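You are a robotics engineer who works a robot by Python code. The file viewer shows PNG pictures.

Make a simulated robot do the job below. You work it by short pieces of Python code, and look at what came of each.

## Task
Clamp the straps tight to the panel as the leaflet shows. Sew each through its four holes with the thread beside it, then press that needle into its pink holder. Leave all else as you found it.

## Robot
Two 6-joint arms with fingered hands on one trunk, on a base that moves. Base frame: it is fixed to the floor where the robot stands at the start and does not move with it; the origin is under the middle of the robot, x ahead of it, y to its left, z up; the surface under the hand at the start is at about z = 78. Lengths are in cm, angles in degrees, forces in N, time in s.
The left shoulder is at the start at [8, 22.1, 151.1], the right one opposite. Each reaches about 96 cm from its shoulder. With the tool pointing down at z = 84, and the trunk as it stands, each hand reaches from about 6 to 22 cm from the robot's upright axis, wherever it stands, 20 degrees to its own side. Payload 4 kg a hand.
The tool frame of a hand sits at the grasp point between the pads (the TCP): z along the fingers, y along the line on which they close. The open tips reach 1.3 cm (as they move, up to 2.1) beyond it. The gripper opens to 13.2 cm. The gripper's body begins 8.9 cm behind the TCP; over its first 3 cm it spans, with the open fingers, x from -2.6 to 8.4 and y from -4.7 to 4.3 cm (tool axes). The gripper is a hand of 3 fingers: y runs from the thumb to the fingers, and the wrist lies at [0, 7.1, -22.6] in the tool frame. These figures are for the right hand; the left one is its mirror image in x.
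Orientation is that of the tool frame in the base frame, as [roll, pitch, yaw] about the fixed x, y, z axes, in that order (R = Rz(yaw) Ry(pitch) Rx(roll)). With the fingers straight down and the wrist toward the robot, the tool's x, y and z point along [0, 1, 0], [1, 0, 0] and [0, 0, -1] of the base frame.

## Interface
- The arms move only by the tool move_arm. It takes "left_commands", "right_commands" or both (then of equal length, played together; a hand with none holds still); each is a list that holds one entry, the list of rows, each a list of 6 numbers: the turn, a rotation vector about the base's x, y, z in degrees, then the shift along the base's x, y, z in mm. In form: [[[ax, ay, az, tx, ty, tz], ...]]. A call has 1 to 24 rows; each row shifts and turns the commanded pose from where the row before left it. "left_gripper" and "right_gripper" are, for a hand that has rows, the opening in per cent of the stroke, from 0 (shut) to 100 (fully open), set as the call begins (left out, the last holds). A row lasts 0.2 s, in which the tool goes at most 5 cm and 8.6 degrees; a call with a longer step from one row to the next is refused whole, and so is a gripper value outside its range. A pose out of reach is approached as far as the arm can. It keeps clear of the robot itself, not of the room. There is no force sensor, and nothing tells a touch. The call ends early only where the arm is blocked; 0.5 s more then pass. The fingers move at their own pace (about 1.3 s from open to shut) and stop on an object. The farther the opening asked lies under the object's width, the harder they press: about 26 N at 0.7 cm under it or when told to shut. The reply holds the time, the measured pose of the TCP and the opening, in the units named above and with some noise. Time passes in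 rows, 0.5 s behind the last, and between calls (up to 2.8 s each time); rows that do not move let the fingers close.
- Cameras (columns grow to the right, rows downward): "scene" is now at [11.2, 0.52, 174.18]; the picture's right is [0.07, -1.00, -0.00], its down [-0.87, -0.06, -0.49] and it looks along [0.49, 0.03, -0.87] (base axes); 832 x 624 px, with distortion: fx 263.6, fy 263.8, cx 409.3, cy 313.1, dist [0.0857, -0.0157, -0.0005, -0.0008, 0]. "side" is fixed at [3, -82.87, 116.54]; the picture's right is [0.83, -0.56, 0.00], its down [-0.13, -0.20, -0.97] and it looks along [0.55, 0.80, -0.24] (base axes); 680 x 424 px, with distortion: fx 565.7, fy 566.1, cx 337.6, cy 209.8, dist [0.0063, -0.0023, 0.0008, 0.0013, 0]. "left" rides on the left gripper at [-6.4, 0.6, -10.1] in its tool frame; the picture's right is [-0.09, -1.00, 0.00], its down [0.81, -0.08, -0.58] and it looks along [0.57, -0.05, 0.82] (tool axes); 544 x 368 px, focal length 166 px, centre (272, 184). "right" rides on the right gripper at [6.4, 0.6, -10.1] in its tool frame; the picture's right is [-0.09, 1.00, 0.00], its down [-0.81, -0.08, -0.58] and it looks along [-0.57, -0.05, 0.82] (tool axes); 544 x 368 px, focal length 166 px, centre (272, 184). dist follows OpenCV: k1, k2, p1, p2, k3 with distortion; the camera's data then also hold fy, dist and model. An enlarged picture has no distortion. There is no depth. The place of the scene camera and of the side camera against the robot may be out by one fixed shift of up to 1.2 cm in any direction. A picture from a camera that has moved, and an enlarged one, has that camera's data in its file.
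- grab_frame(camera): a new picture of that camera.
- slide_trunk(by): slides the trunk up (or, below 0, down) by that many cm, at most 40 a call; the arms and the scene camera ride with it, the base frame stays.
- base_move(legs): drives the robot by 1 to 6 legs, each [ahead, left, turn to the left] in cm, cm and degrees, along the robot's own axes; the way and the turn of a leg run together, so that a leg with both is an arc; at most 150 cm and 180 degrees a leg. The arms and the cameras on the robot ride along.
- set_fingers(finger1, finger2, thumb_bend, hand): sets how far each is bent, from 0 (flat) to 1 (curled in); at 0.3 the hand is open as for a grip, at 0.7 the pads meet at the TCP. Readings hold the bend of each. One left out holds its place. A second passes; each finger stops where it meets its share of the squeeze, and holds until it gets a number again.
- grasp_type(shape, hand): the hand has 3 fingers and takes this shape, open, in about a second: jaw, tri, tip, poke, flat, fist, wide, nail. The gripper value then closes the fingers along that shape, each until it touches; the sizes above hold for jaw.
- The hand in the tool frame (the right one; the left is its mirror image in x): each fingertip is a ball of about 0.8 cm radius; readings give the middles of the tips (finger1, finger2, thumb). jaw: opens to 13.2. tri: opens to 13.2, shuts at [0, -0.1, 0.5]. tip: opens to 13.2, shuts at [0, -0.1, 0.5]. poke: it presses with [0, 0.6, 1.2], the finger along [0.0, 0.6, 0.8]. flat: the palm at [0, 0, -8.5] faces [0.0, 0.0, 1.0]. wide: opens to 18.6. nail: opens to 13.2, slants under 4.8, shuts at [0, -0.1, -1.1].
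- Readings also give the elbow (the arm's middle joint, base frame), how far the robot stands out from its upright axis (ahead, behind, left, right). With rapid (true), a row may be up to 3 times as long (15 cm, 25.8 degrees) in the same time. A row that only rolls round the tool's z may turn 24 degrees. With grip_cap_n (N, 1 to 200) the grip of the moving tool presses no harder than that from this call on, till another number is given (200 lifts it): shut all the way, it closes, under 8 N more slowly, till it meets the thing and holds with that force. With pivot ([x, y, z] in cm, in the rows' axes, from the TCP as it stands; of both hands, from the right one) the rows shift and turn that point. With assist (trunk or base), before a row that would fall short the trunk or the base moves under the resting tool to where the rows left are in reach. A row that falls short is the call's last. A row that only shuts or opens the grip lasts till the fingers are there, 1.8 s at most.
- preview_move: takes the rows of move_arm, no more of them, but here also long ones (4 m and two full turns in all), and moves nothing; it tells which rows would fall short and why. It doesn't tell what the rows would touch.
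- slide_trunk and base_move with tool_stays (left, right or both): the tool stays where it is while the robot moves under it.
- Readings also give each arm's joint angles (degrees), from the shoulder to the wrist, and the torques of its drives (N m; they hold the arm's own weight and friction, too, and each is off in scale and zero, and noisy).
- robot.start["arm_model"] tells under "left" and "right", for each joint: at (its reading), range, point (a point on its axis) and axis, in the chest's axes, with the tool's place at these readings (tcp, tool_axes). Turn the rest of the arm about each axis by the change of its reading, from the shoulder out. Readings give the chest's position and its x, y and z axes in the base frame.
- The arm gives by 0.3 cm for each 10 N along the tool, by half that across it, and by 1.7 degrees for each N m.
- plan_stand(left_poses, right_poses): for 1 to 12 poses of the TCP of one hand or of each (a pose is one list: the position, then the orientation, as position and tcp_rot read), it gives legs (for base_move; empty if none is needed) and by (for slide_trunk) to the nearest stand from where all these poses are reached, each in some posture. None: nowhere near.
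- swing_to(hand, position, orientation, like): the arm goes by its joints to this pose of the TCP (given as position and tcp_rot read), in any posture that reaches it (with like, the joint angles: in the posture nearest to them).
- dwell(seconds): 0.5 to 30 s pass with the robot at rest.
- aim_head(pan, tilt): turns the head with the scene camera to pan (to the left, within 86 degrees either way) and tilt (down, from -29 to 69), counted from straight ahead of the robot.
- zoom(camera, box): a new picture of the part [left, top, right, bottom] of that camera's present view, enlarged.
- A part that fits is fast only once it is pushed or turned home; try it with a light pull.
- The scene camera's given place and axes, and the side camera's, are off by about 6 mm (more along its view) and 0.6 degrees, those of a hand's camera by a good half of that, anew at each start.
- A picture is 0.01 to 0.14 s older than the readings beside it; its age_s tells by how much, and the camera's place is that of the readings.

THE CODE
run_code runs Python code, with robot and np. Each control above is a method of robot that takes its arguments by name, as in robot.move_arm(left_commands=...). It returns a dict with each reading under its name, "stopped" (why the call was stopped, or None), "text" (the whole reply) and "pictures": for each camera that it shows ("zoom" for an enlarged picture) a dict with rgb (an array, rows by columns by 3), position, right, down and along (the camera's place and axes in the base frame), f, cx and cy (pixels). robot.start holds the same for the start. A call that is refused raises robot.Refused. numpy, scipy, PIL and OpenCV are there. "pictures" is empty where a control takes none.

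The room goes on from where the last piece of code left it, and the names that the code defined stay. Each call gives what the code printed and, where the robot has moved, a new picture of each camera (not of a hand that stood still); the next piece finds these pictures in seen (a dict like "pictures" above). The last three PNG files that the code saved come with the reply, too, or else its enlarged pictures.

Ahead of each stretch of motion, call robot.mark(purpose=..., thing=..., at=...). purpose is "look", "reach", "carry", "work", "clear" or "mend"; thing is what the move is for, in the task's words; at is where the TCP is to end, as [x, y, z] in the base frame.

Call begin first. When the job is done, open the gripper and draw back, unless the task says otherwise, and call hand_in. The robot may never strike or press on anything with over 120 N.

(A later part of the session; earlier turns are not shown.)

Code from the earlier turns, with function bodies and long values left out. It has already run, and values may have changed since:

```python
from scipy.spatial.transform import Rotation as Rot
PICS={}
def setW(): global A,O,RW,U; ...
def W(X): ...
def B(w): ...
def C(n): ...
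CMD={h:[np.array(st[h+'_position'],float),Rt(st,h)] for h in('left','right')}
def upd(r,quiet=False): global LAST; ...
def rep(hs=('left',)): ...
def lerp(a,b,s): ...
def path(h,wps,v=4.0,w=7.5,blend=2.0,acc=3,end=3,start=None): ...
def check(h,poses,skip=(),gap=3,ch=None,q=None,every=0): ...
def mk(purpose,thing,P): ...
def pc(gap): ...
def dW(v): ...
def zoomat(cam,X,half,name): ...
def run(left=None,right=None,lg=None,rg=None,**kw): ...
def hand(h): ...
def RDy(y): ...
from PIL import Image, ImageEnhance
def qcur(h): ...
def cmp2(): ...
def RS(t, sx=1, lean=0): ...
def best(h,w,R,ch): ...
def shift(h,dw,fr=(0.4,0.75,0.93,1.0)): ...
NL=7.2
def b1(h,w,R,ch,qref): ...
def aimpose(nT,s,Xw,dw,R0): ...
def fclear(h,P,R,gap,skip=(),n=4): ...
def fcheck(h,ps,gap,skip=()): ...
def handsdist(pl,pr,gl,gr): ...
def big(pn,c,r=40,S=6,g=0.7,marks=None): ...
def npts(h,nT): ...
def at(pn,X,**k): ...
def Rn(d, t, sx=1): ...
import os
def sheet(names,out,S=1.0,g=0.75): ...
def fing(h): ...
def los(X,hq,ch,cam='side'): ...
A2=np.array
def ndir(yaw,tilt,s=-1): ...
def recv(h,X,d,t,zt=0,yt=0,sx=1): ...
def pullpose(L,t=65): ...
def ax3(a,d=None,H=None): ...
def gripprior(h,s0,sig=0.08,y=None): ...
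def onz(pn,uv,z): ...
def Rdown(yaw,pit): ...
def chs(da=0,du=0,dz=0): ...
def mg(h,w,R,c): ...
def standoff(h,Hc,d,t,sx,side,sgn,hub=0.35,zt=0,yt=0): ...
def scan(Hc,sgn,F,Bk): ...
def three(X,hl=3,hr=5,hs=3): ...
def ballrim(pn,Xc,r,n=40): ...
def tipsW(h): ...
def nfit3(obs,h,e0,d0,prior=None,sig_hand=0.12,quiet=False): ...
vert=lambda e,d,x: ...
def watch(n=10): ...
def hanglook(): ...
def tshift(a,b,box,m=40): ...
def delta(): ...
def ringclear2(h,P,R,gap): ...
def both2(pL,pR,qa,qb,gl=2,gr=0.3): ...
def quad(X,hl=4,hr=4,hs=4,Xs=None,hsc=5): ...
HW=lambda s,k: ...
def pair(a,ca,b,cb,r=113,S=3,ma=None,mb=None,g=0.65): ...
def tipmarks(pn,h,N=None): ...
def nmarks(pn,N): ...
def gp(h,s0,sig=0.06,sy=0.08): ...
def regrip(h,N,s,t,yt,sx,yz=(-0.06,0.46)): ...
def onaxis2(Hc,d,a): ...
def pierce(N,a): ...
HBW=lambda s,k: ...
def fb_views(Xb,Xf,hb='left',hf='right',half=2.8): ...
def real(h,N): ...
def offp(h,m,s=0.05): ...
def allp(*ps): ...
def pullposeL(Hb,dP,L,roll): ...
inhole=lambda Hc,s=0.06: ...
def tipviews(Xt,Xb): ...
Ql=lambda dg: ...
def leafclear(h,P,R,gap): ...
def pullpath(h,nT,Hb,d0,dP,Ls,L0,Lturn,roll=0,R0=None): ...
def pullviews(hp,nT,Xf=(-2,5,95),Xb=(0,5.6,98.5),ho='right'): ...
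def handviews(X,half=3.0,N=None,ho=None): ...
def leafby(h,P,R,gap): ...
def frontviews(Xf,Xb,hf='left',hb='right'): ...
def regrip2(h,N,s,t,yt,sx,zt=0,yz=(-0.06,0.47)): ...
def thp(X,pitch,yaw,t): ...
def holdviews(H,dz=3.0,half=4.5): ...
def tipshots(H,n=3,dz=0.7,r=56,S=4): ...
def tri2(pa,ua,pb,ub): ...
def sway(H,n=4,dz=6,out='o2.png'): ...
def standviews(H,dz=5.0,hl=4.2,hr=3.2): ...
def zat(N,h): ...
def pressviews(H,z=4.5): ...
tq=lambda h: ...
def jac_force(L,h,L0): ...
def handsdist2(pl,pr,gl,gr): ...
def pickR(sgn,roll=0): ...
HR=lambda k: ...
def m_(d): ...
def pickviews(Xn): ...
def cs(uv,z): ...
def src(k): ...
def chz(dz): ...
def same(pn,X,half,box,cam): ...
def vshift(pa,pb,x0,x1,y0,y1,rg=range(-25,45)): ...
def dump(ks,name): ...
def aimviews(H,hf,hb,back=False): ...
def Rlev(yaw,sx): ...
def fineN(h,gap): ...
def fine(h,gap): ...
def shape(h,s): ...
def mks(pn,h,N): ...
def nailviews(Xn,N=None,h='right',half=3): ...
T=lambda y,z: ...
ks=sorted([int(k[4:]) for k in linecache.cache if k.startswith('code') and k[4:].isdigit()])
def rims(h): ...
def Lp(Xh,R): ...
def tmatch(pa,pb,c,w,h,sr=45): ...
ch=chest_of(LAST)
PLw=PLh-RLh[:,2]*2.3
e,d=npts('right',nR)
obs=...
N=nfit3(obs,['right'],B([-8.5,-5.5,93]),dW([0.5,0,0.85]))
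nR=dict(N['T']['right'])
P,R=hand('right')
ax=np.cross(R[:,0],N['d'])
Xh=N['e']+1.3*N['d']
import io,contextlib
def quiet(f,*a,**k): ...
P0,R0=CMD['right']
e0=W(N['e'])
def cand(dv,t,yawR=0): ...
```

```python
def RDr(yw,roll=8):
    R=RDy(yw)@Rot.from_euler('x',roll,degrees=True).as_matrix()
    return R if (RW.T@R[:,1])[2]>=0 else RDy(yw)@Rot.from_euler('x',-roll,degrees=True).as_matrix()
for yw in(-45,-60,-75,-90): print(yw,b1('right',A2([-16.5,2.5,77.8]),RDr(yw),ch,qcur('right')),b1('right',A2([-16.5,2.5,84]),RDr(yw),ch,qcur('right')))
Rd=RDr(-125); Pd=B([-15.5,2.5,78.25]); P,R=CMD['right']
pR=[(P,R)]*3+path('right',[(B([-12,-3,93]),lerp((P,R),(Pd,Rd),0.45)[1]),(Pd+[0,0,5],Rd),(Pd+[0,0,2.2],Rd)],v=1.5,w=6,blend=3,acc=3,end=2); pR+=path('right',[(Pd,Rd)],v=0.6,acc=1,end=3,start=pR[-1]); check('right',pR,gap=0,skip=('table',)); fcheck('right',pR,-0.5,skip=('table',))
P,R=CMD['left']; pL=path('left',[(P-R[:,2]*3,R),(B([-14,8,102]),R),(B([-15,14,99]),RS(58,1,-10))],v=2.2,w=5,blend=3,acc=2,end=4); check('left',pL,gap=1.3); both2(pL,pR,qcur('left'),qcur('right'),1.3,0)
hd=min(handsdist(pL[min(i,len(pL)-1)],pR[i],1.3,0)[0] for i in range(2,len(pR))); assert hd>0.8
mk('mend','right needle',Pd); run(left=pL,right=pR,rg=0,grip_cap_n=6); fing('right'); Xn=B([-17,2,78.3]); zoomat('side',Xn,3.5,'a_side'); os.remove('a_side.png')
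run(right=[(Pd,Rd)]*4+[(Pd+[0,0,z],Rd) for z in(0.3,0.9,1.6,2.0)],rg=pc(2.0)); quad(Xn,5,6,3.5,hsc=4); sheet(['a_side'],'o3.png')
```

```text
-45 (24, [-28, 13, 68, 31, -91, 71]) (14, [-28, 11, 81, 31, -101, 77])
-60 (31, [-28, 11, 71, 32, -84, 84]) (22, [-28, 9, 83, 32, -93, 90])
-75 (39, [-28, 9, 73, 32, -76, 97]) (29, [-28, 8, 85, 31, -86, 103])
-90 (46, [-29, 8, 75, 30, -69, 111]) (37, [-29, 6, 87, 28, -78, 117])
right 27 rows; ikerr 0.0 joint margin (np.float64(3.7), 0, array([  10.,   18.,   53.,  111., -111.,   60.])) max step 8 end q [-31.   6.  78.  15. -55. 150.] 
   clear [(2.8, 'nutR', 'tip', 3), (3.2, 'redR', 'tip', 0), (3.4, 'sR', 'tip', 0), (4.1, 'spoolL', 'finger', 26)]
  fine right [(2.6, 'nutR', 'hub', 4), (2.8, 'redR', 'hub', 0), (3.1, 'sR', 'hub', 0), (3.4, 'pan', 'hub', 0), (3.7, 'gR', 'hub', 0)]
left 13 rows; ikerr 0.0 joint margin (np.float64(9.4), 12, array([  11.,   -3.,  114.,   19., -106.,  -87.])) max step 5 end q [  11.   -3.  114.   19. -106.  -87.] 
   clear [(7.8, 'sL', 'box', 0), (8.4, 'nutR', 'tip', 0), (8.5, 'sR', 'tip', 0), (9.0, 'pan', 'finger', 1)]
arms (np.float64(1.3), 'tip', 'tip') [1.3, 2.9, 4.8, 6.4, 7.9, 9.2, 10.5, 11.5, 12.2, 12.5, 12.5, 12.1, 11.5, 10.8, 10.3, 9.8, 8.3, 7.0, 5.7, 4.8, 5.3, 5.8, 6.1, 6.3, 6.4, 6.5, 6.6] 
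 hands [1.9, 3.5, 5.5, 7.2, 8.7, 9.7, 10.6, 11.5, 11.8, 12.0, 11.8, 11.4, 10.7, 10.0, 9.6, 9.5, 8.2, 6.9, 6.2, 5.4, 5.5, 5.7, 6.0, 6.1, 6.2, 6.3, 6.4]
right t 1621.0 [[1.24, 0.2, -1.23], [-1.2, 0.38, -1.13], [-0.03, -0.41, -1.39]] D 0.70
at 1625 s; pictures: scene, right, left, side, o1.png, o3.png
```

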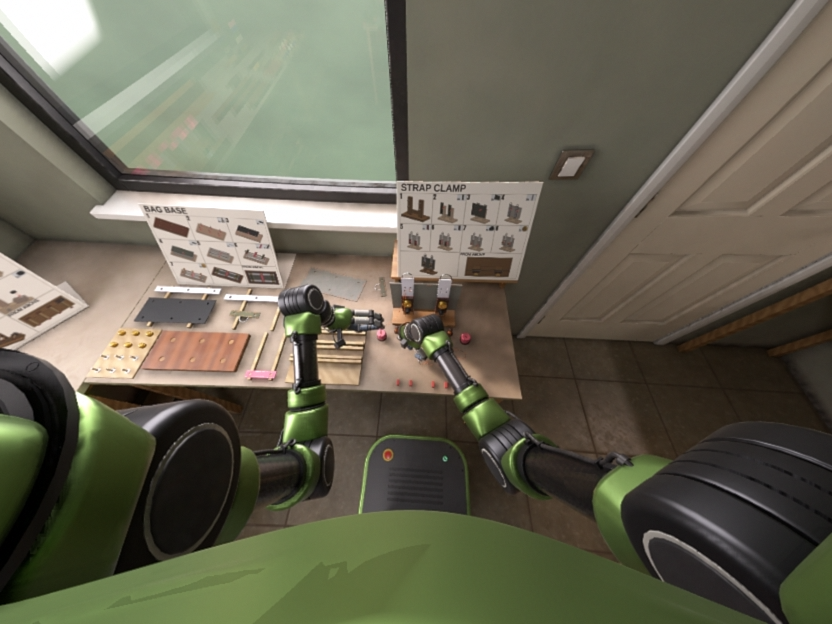

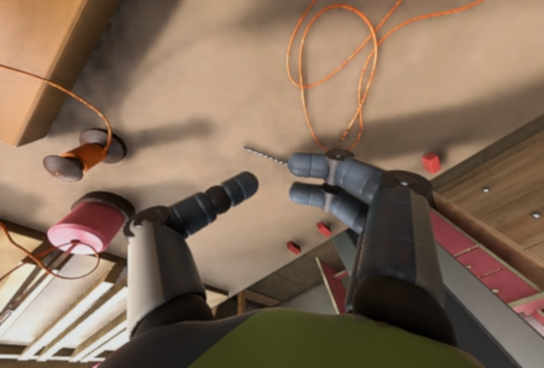

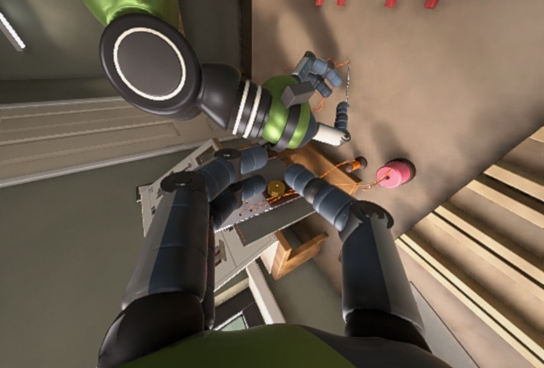

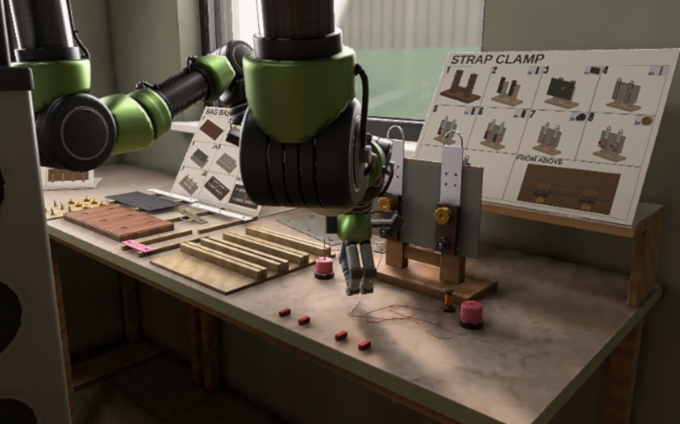

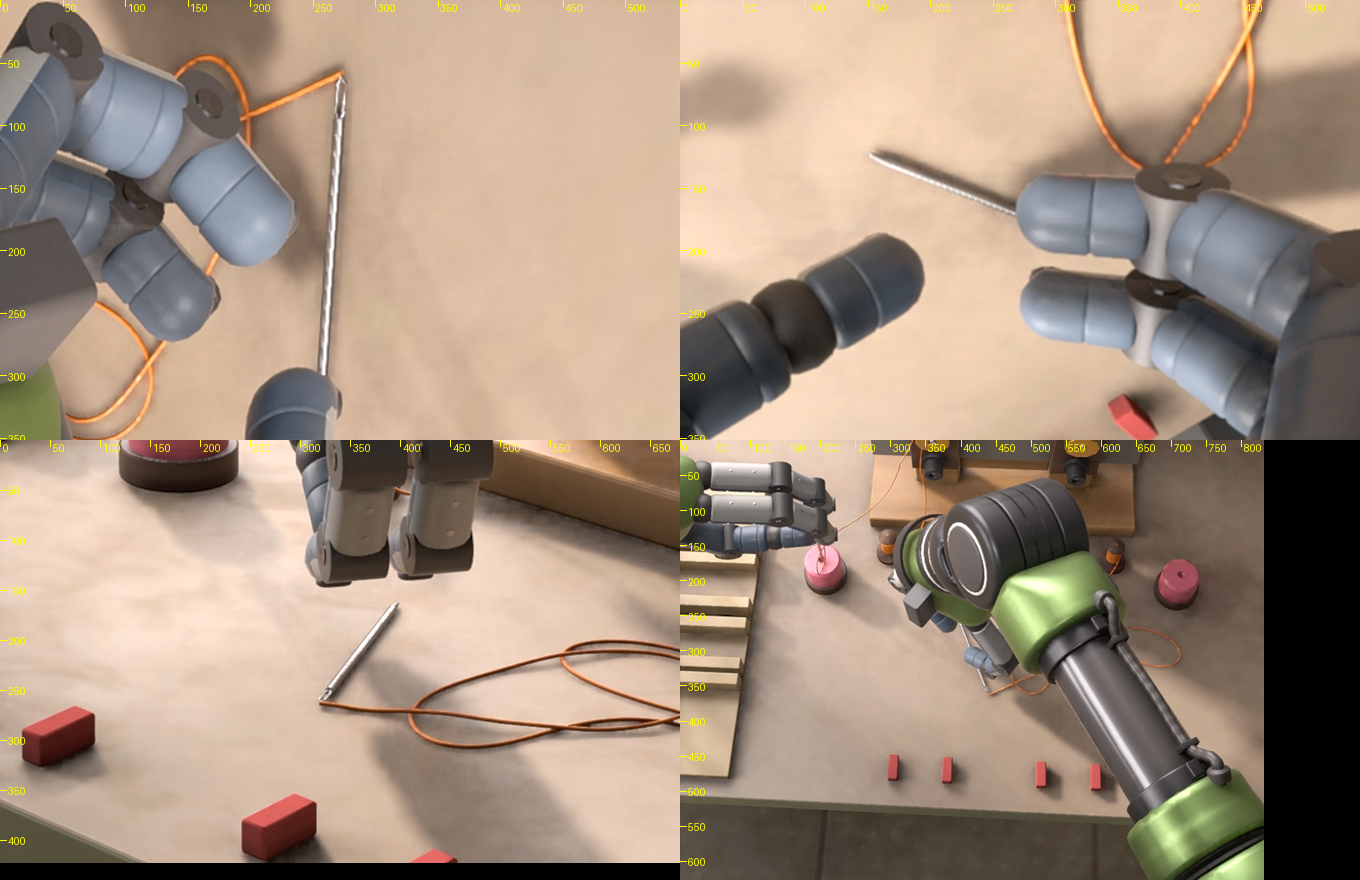

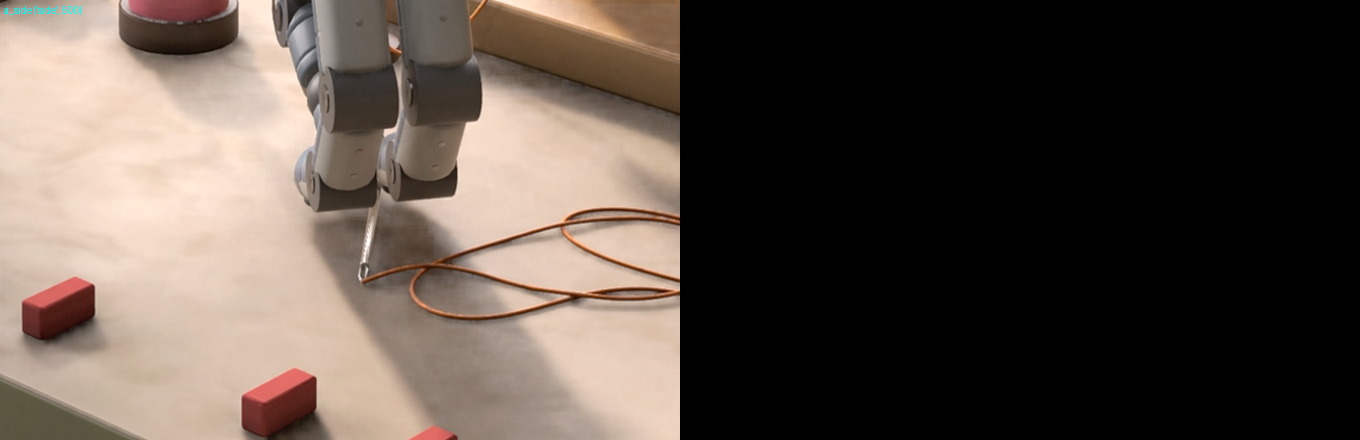

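```python
from scipy.ndimage import map_coordinates, gaussian_filter
def findneedle(pn,e,d,rng=1.6,ss=np.arange(0.9,6.8,0.1)):
    """needle lying on the table: best lateral shifts of its two ends"""
    c=C(pn); a=np.asarray(PICS[pn]['rgb']).astype(float); g=gaussian_filter(np.log(a.mean(2)+5),0.7); org=(a[...,0]-a[...,2])/(a.sum(2)+1); n=A2([-d[1],d[0],0]); ls=np.arange(-rng-0.5,rng+0.5,0.025)
    X=np.array([[B(e+s*d+l*n) for l in ls] for s in ss]); v=X-c['position']; z=v@c['along']; U_=c['cx']+c['f']*(v@c['right'])/z; V_=c['cy']+c['f']*(v@c['down'])/z
    I=map_coordinates(g,[V_,U_],order=1,mode='nearest'); O=map_coordinates(org,[V_,U_],order=1,mode='nearest'); G=np.abs(np.gradient(I,axis=1)); G=np.minimum(G,0.08)*(O<0.17)
    from scipy.ndimage import uniform_filter1d as uf
    S=uf(G,13,axis=1)-uf(G,37,axis=1); best_=[]
    for l0 in np.arange(-rng,rng,0.04):
        for dl in np.arange(-1.4,1.4,0.06):
            l=l0+dl*(ss-3.6)/7.2; best_.append((S[np.arange(len(ss)),np.clip(((l-ls[0])/0.025).round().astype(int),0,len(ls)-1)].mean(),l0,dl))
    best_.sort(reverse=True); sc,l0,dl=best_[0]; s2=max(b[0] for b in best_ if abs(b[1]-l0)>0.45); d2=d+n*dl/7.2; d2/=np.linalg.norm(d2)
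    return e+3.6*d+l0*n-3.6*d2,d2,round(sc/max(s2,1e-6),1),round(l0,2)
e1,t1=onz('v_side',(321,263),78.18),onz('v_side',(397,163),78.18); print(e1,t1,onz('v_left',(274,58),78.18),onz('v_right',(152,122),78.18))
eN=(e1+onz('v_left',(274,58),78.18))/2; dL_=(t1+onz('v_right',(152,122),78.18))/2-eN; dL_/=np.linalg.norm(dL_)
zoomat('left',B(eN+3*dL_),5,'t_'); os.remove('t_.png'); f=findneedle('t_',eN,dL_,2.5); print(f)
if f[2]>1.4: eN,dL_=f[:2]
def pickpose(e,d,s0,z,y=0.0):
    Rg=RDr(np.degrees(np.arctan2(d[1],d[0]))-90); dc=CMD['right'][0]-hand('right')[0]; Pg=B(e+s0*d)-Rg@[0,y,-0.25]+dc; Pg[2]=z; return Pg,Rg
Ph,Rg=pickpose(eN,dL_,4.3,78.7); mk('mend','right needle',Ph)
pR=path('right',[(Ph+[0,0,1.2],Rg),(Ph,Rg)],v=1.0,w=8,blend=0.6,acc=2,end=3); check('right',pR,gap=1,skip=('table',)); run(right=pR,rg=pc(1.0))
zoomat('right',B(eN+3.6*dL_),5,'a_right'); os.remove('a_right.png'); f=findneedle('a_right',eN,dL_); print(f); Nn={'e':B(f[0]),'d':dW(f[1]),'off':{}}
big('a_right',(272,184),r=170,S=2,marks=nmarks('a_right',Nn)).save('o3.png')
def nailpick(e,d,s0):
    Pg,Rg=pickpose(e,d,s0,77.8); run(right=path('right',[(Pg+[0,0,0.7],Rg),(Pg,Rg)],v=0.7,w=4,blend=0.3,acc=2,end=3),rg=pc(1.0)); rep(('right',)); Xn=B(e+s0*d); zoomat('right',Xn,4.4,'a_right')
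    run(right=shift('right',[0,0,-0.15],(0.5,1,1,1)),rg=0,grip_cap_n=6); rep(('right',)); fing('right'); zoomat('left',Xn,4,'a_left')
    P,R=CMD['right']; run(right=[(P+dW(-d*k)+[0,0,z],R) for k,z in((0.15,0.08),(0.4,0.17),(0.7,0.3),(0.9,0.6),(1.0,1.0),(1.0,1.4))],rg=0,grip_cap_n=6); fing('right'); zoomat('side',Xn,3,'b_side'); zoomat('left',Xn,4,'b_left')
    upd(robot.dwell(seconds=1.5)); fing('right'); zoomat('side',Xn,3,'c_side'); zoomat('left',Xn,4,'c_left')
    nm=['a_right','a_left','b_side','b_left','c_side','c_left']; [os.remove(n+'.png') for n in nm]; sheet(nm,'o1.png')
if f[2]>1.5 and abs(f[3])<0.9: eN,dL_=f[:2]; nailpick(eN,dL_,4.3)
```

```text
[-19.67   0.36  78.18] [-13.11   3.21  78.18] [-19.56   0.58  78.18] [-12.85   3.34  78.18]
(array([-19.65,   0.54,  78.18]), array([0.92, 0.39, 0.  ]), np.float64(5.0), np.float64(0.1))
right 10 rows; ikerr 0.0 joint margin (np.float64(25.8), 0, array([-30.,   5.,  82.,  17., -60., 146.])) max step 9 end q [-27.  10.  73.  32. -83.  90.] 
   clear [(3.2, 'nutL', 'cam', 4), (3.9, 'capL', 'cam', 5), (4.4, 'flL', 'cam', 4), (4.5, 'redL', 'cam', 3)]
(array([-19.65,   0.55,  78.18]), array([0.93, 0.36, 0.  ]), np.float64(6.1), np.float64(-0.12))
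right t 1633.3 W [-15.57   2.16  77.88] meas-cmd [0.07 0.15 0.08] [-0.2  0.1  0.3] gap 1.04 q [-28.  11.  72.  32. -80.  91.]
right t 1634.8 W [-15.46   2.25  77.78] meas-cmd [0.19 0.25 0.13] [-0.1  0.1  0.3] gap 0.02 q [-28.  11.  71.  32. -80.  91.]
right t 1634.8 [[1.19, 0.49, -1.11], [-1.23, 0.48, -1.06], [0.04, -0.52, -1.39]] D 1.00
right t 1636.5 [[1.19, 0.49, -1.11], [-1.23, 0.48, -1.06], [0.04, -0.52, -1.39]] D 1.00
right t 1638.0 [[1.19, 0.49, -1.11], [-1.23, 0.48, -1.06], [0.04, -0.52, -1.39]] D 1.00
at 1638 s; pictures: scene, right, side, o3.png, o1.png
```

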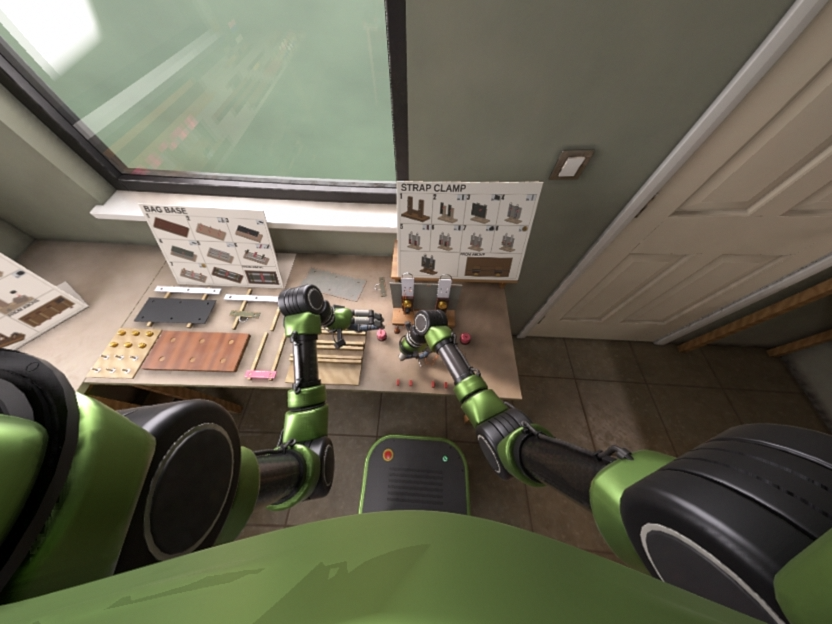

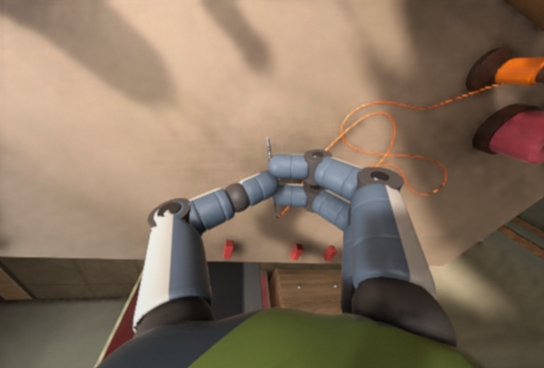

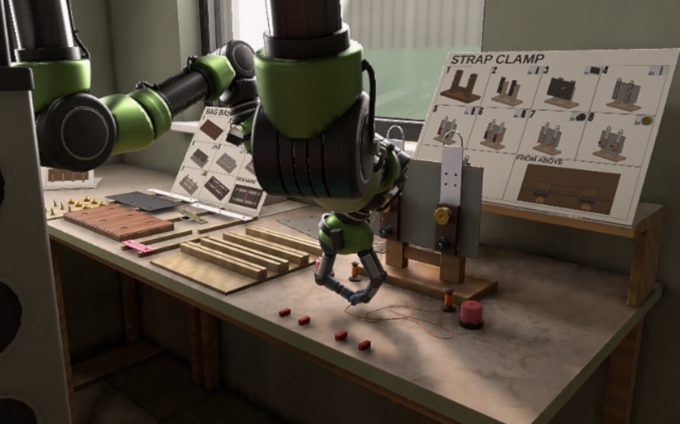

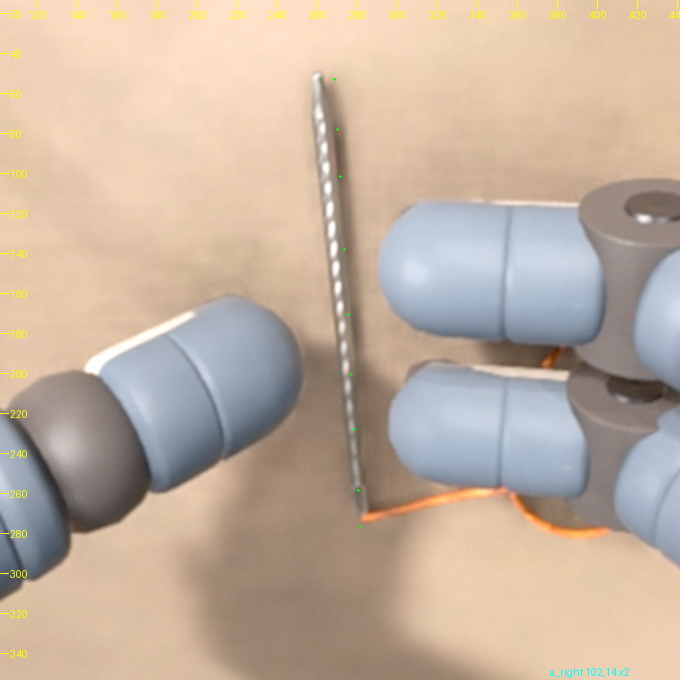

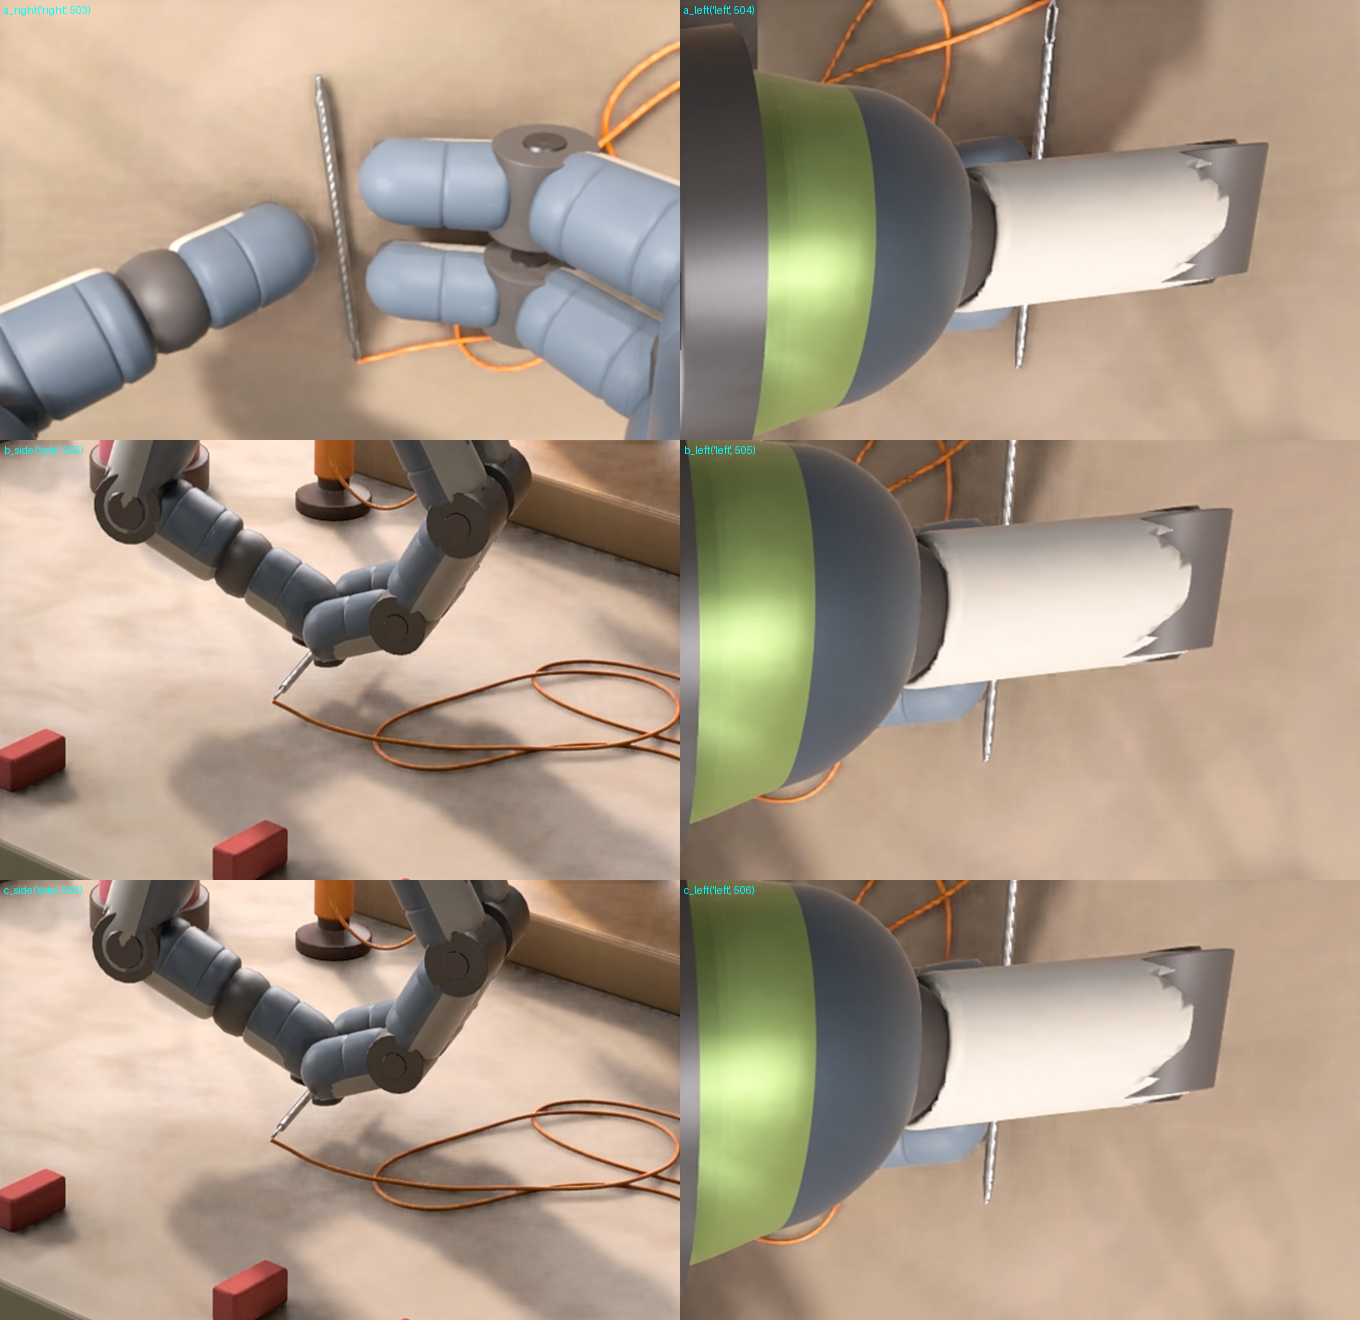

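```python
nR={'eT':A2([-4.25,-0.2,-0.28]),'dT':A2([1.,0,0])}; dH=ndir(-3,8,1); tipH=A2([-8.0,-1.5,95.5])
for tR,tL in((-78,66),(-80,70),(-84,70),(-86,74)):
    PRh,RRh=aimpose(nR,NL,tipH,dH,RW@Rn(dH,tR,1)); PLh,RLh=recv('left',tipH-(NL-1.25)*dH,dH,tL,0,0,1); hd=handsdist2((PLh,RLh),(PRh,RRh),-0.2,-0.6); sr=b1('right',W(PRh),RRh,ch,[10,18,52,111,-112,60]); print(tR,tL,hd,handsdist2((PLh,RLh),(PRh,RRh),1.3,-0.6),sr,b1('left',W(PLh),RLh,ch,qcur('left')))
    if hd[0]>0.06: break
assert sr[0]>3
PLw=PLh-RLh[:,2]*2.0; P,R=CMD['right']
pR=path('right',[(P+[0,0,4],R),(PRh+dW([-2,0,-3]),lerp((P,R),(PRh,RRh),0.85)[1]),(PRh,RRh)],v=1.4,w=5.5,blend=4,acc=4,end=5); check('right',pR,gap=0,skip=('table',)); fcheck('right',pR,-0.5,skip=('table',))
P,R=CMD['left']; pL=path('left',[(PLw-RLh[:,2]*4,RLh),(PLw,RLh)],v=1.4,w=4,blend=2,acc=3,end=5); pL=[(P,R)]*(len(pR)+3-len(pL))+pL; check('left',pL,gap=1.3); both2(pL,pR,qcur('left'),qcur('right'),1.3,0)
mk('carry','right needle',PRh); run(left=pL,right=pR,rg=0,lg=pc(1.3),grip_cap_n=6); rep(('left','right')); fing('right')
e,d=npts('right',nR); N={'e':e,'d':d,'off':{}}; Xh=e+2*d
def hoviews(Xh,N,h,half=3.4):
    """h: the hand about to grip"""
    zoomat('left',Xh,half,'v_left'); zoomat('right',Xh,half,'v_right'); zoomat('scene',Xh,2,'v_scene'); zoomat('side',Xh,2,'v_side'); [os.remove(n+'.png') for n in('v_left','v_right','v_scene','v_side')]
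    pair('v_left',(272,184),'v_right',(272,184),ma=mks('v_left',h,N),mb=mks('v_right',h,N))
    im=Image.new('RGB',(1360,680)); im.paste(at('v_side',Xh,r=113,S=3,marks=mks('v_side',h,N)),(0,0)); im.paste(at('v_scene',Xh,r=68,S=5,marks=mks('v_scene',h,N)),(680,0)); im.save('o1.png')
hoviews(Xh,N,'left')
```

```text
-78 66 (-0.1, 'fing', 'fing') (0.17, 'fing', 'thumb') (10, [4, 13, 52, 114, -105, 61]) (26, [-8, 1, 99, 25, -89, -85])
-80 70 (-0.04, 'fing', 'fing') (0.22, 'fing', 'thumb') (8, [4, 14, 49, 115, -107, 60]) (27, [-6, 1, 96, 29, -88, -87])
-84 70 (0.0, 'fing', 'fing') (0.26, 'fing', 'thumb') (4, [3, 18, 41, 117, -111, 56]) (27, [-6, 1, 96, 29, -88, -87])
-86 74 (0.06, 'fing', 'fing') (0.32, 'fing', 'thumb') (2, [3, 20, 36, 118, -113, 54]) (28, [-5, 1, 94, 34, -87, -90])
Traceback (most recent call last):
  File "code725", line 5, in <module>
    assert sr[0]>3
           ^^^^^^^
AssertionError
at 1638 s; pictures: none, as the robot has not moved
```

```python
tR,tL=-79,78; PRh,RRh=aimpose(nR,NL,tipH,dH,RW@Rn(dH,tR,1)); PLh,RLh=recv('left',tipH-(NL-1.25)*dH,dH,tL,0,0,1); print(handsdist2((PLh,RLh),(PRh,RRh),-0.2,-0.6))
PLw=PLh-RLh[:,2]*2.0; P,R=CMD['right']
pR=path('right',[(P+[0,0,4],R),(PRh+dW([-2,0,-3]),lerp((P,R),(PRh,RRh),0.85)[1]),(PRh,RRh)],v=1.4,w=5.5,blend=4,acc=4,end=5); check('right',pR,gap=0,skip=('table',)); fcheck('right',pR,-0.5,skip=('table',))
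P,R=CMD['left']; pL=path('left',[(PLw-RLh[:,2]*4,RLh),(PLw,RLh)],v=1.4,w=4,blend=2,acc=3,end=5); pL=[(P,R)]*(len(pR)+3-len(pL))+pL; check('left',pL,gap=1.3); both2(pL,pR,qcur('left'),qcur('right'),1.3,0)
assert min(handsdist(pL[i],pR[min(i,len(pR)-1)],1.3,0)[0] for i in range(len(pL)))>0.4
mk('carry','right needle',PRh); run(left=pL,right=pR,rg=0,lg=pc(1.3),grip_cap_n=6); rep(('left','right')); fing('right')
e,d=npts('right',nR); N={'e':e,'d':d,'off':{}}; Xh=e+2*d
def hoviews(Xh,N,h,half=3.4):
    """h: the hand about to grip"""
    zoomat('left',Xh,half,'v_left'); zoomat('right',Xh,half,'v_right'); zoomat('scene',Xh,2,'v_scene'); zoomat('side',Xh,2,'v_side'); [os.remove(n+'.png') for n in('v_left','v_right','v_scene','v_side')]
    pair('v_left',(272,184),'v_right',(272,184),ma=mks('v_left',h,N),mb=mks('v_right',h,N))
    im=Image.new('RGB',(1360,680)); im.paste(at('v_side',Xh,r=113,S=3,marks=mks('v_side',h,N)),(0,0)); im.paste(at('v_scene',Xh,r=68,S=5,marks=mks('v_scene',h,N)),(680,0)); im.save('o1.png')
hoviews(Xh,N,'left')
```

```text
(0.03, 'fing', 'fing')
right 22 rows; ikerr 0.0 joint margin (np.float64(9.0), 21, array([   4.,   13.,   51.,  115., -106.,   61.])) max step 5 end q [   4.   13.   51.  115. -106.   61.] 
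   clear [(2.3, 'pan', 'cam', 21), (3.4, 'nutR', 'cam', 12), (3.6, 'sR', 'cam', 20), (3.7, 'redR', 'cam', 15)]
  fine right [(3.8, 'pan', 'cam', 20), (4.5, 'nutR', 'cam', 12), (4.5, 'sR', 'cam', 13), (4.8, 'redR', 'cam', 20), (5.1, 'capR', 'hub', 20)]
left 25 rows; ikerr 0.0 joint margin (np.float64(9.4), 11, array([  11.,   -3.,  114.,   19., -106.,  -87.])) max step 3 end q [ -1.   1.  92.  38. -88. -94.] 
   clear [(8.3, 'nutL', 'finger', 21), (8.3, 'pan', 'box', 24), (8.7, 'capL', 'finger', 24), (10.2, 'redL', 'finger', 19)]
arms (np.float64(0.6), 'tip', 'tip') [6.9, 6.6, 6.2, 6.5, 6.9, 7.7, 8.7, 9.8, 10.2, 10.3, 10.5, 10.9, 11.0, 10.7, 10.1, 9.3, 8.1, 6.7, 5.3, 4.0, 2.7, 1.8, 1.2, 0.8, 0.6] 
 hands [6.8, 6.5, 6.1, 6.5, 6.8, 7.5, 8.4, 9.5, 9.4, 9.4, 9.6, 10.0, 10.1, 9.9, 9.4, 8.9, 8.4, 7.7, 6.4, 5.0, 3.7, 2.7, 2.0, 1.5, 1.3]
left t 1643.9 W [-13.67   1.08  95.33] meas-cmd [ 0.17 -0.08  0.04] [ 0.2  0.2 -0.1] gap 1.25 q [ -1.   1.  93.  38. -88. -94.]
right t 1643.9 W [-10.79  -1.11  94.64] meas-cmd [ 0.08  0.01 -0.2 ] [ 0.  -0.   0.3] gap 0.02 q [   4.   14.   51.  114. -107.   60.]
right t 1643.9 [[1.19, 0.49, -1.11], [-1.23, 0.48, -1.06], [0.01, -0.49, -1.23]] D 0.97
at 1644 s; pictures: scene, right, left, side, o2.png, o1.png
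```

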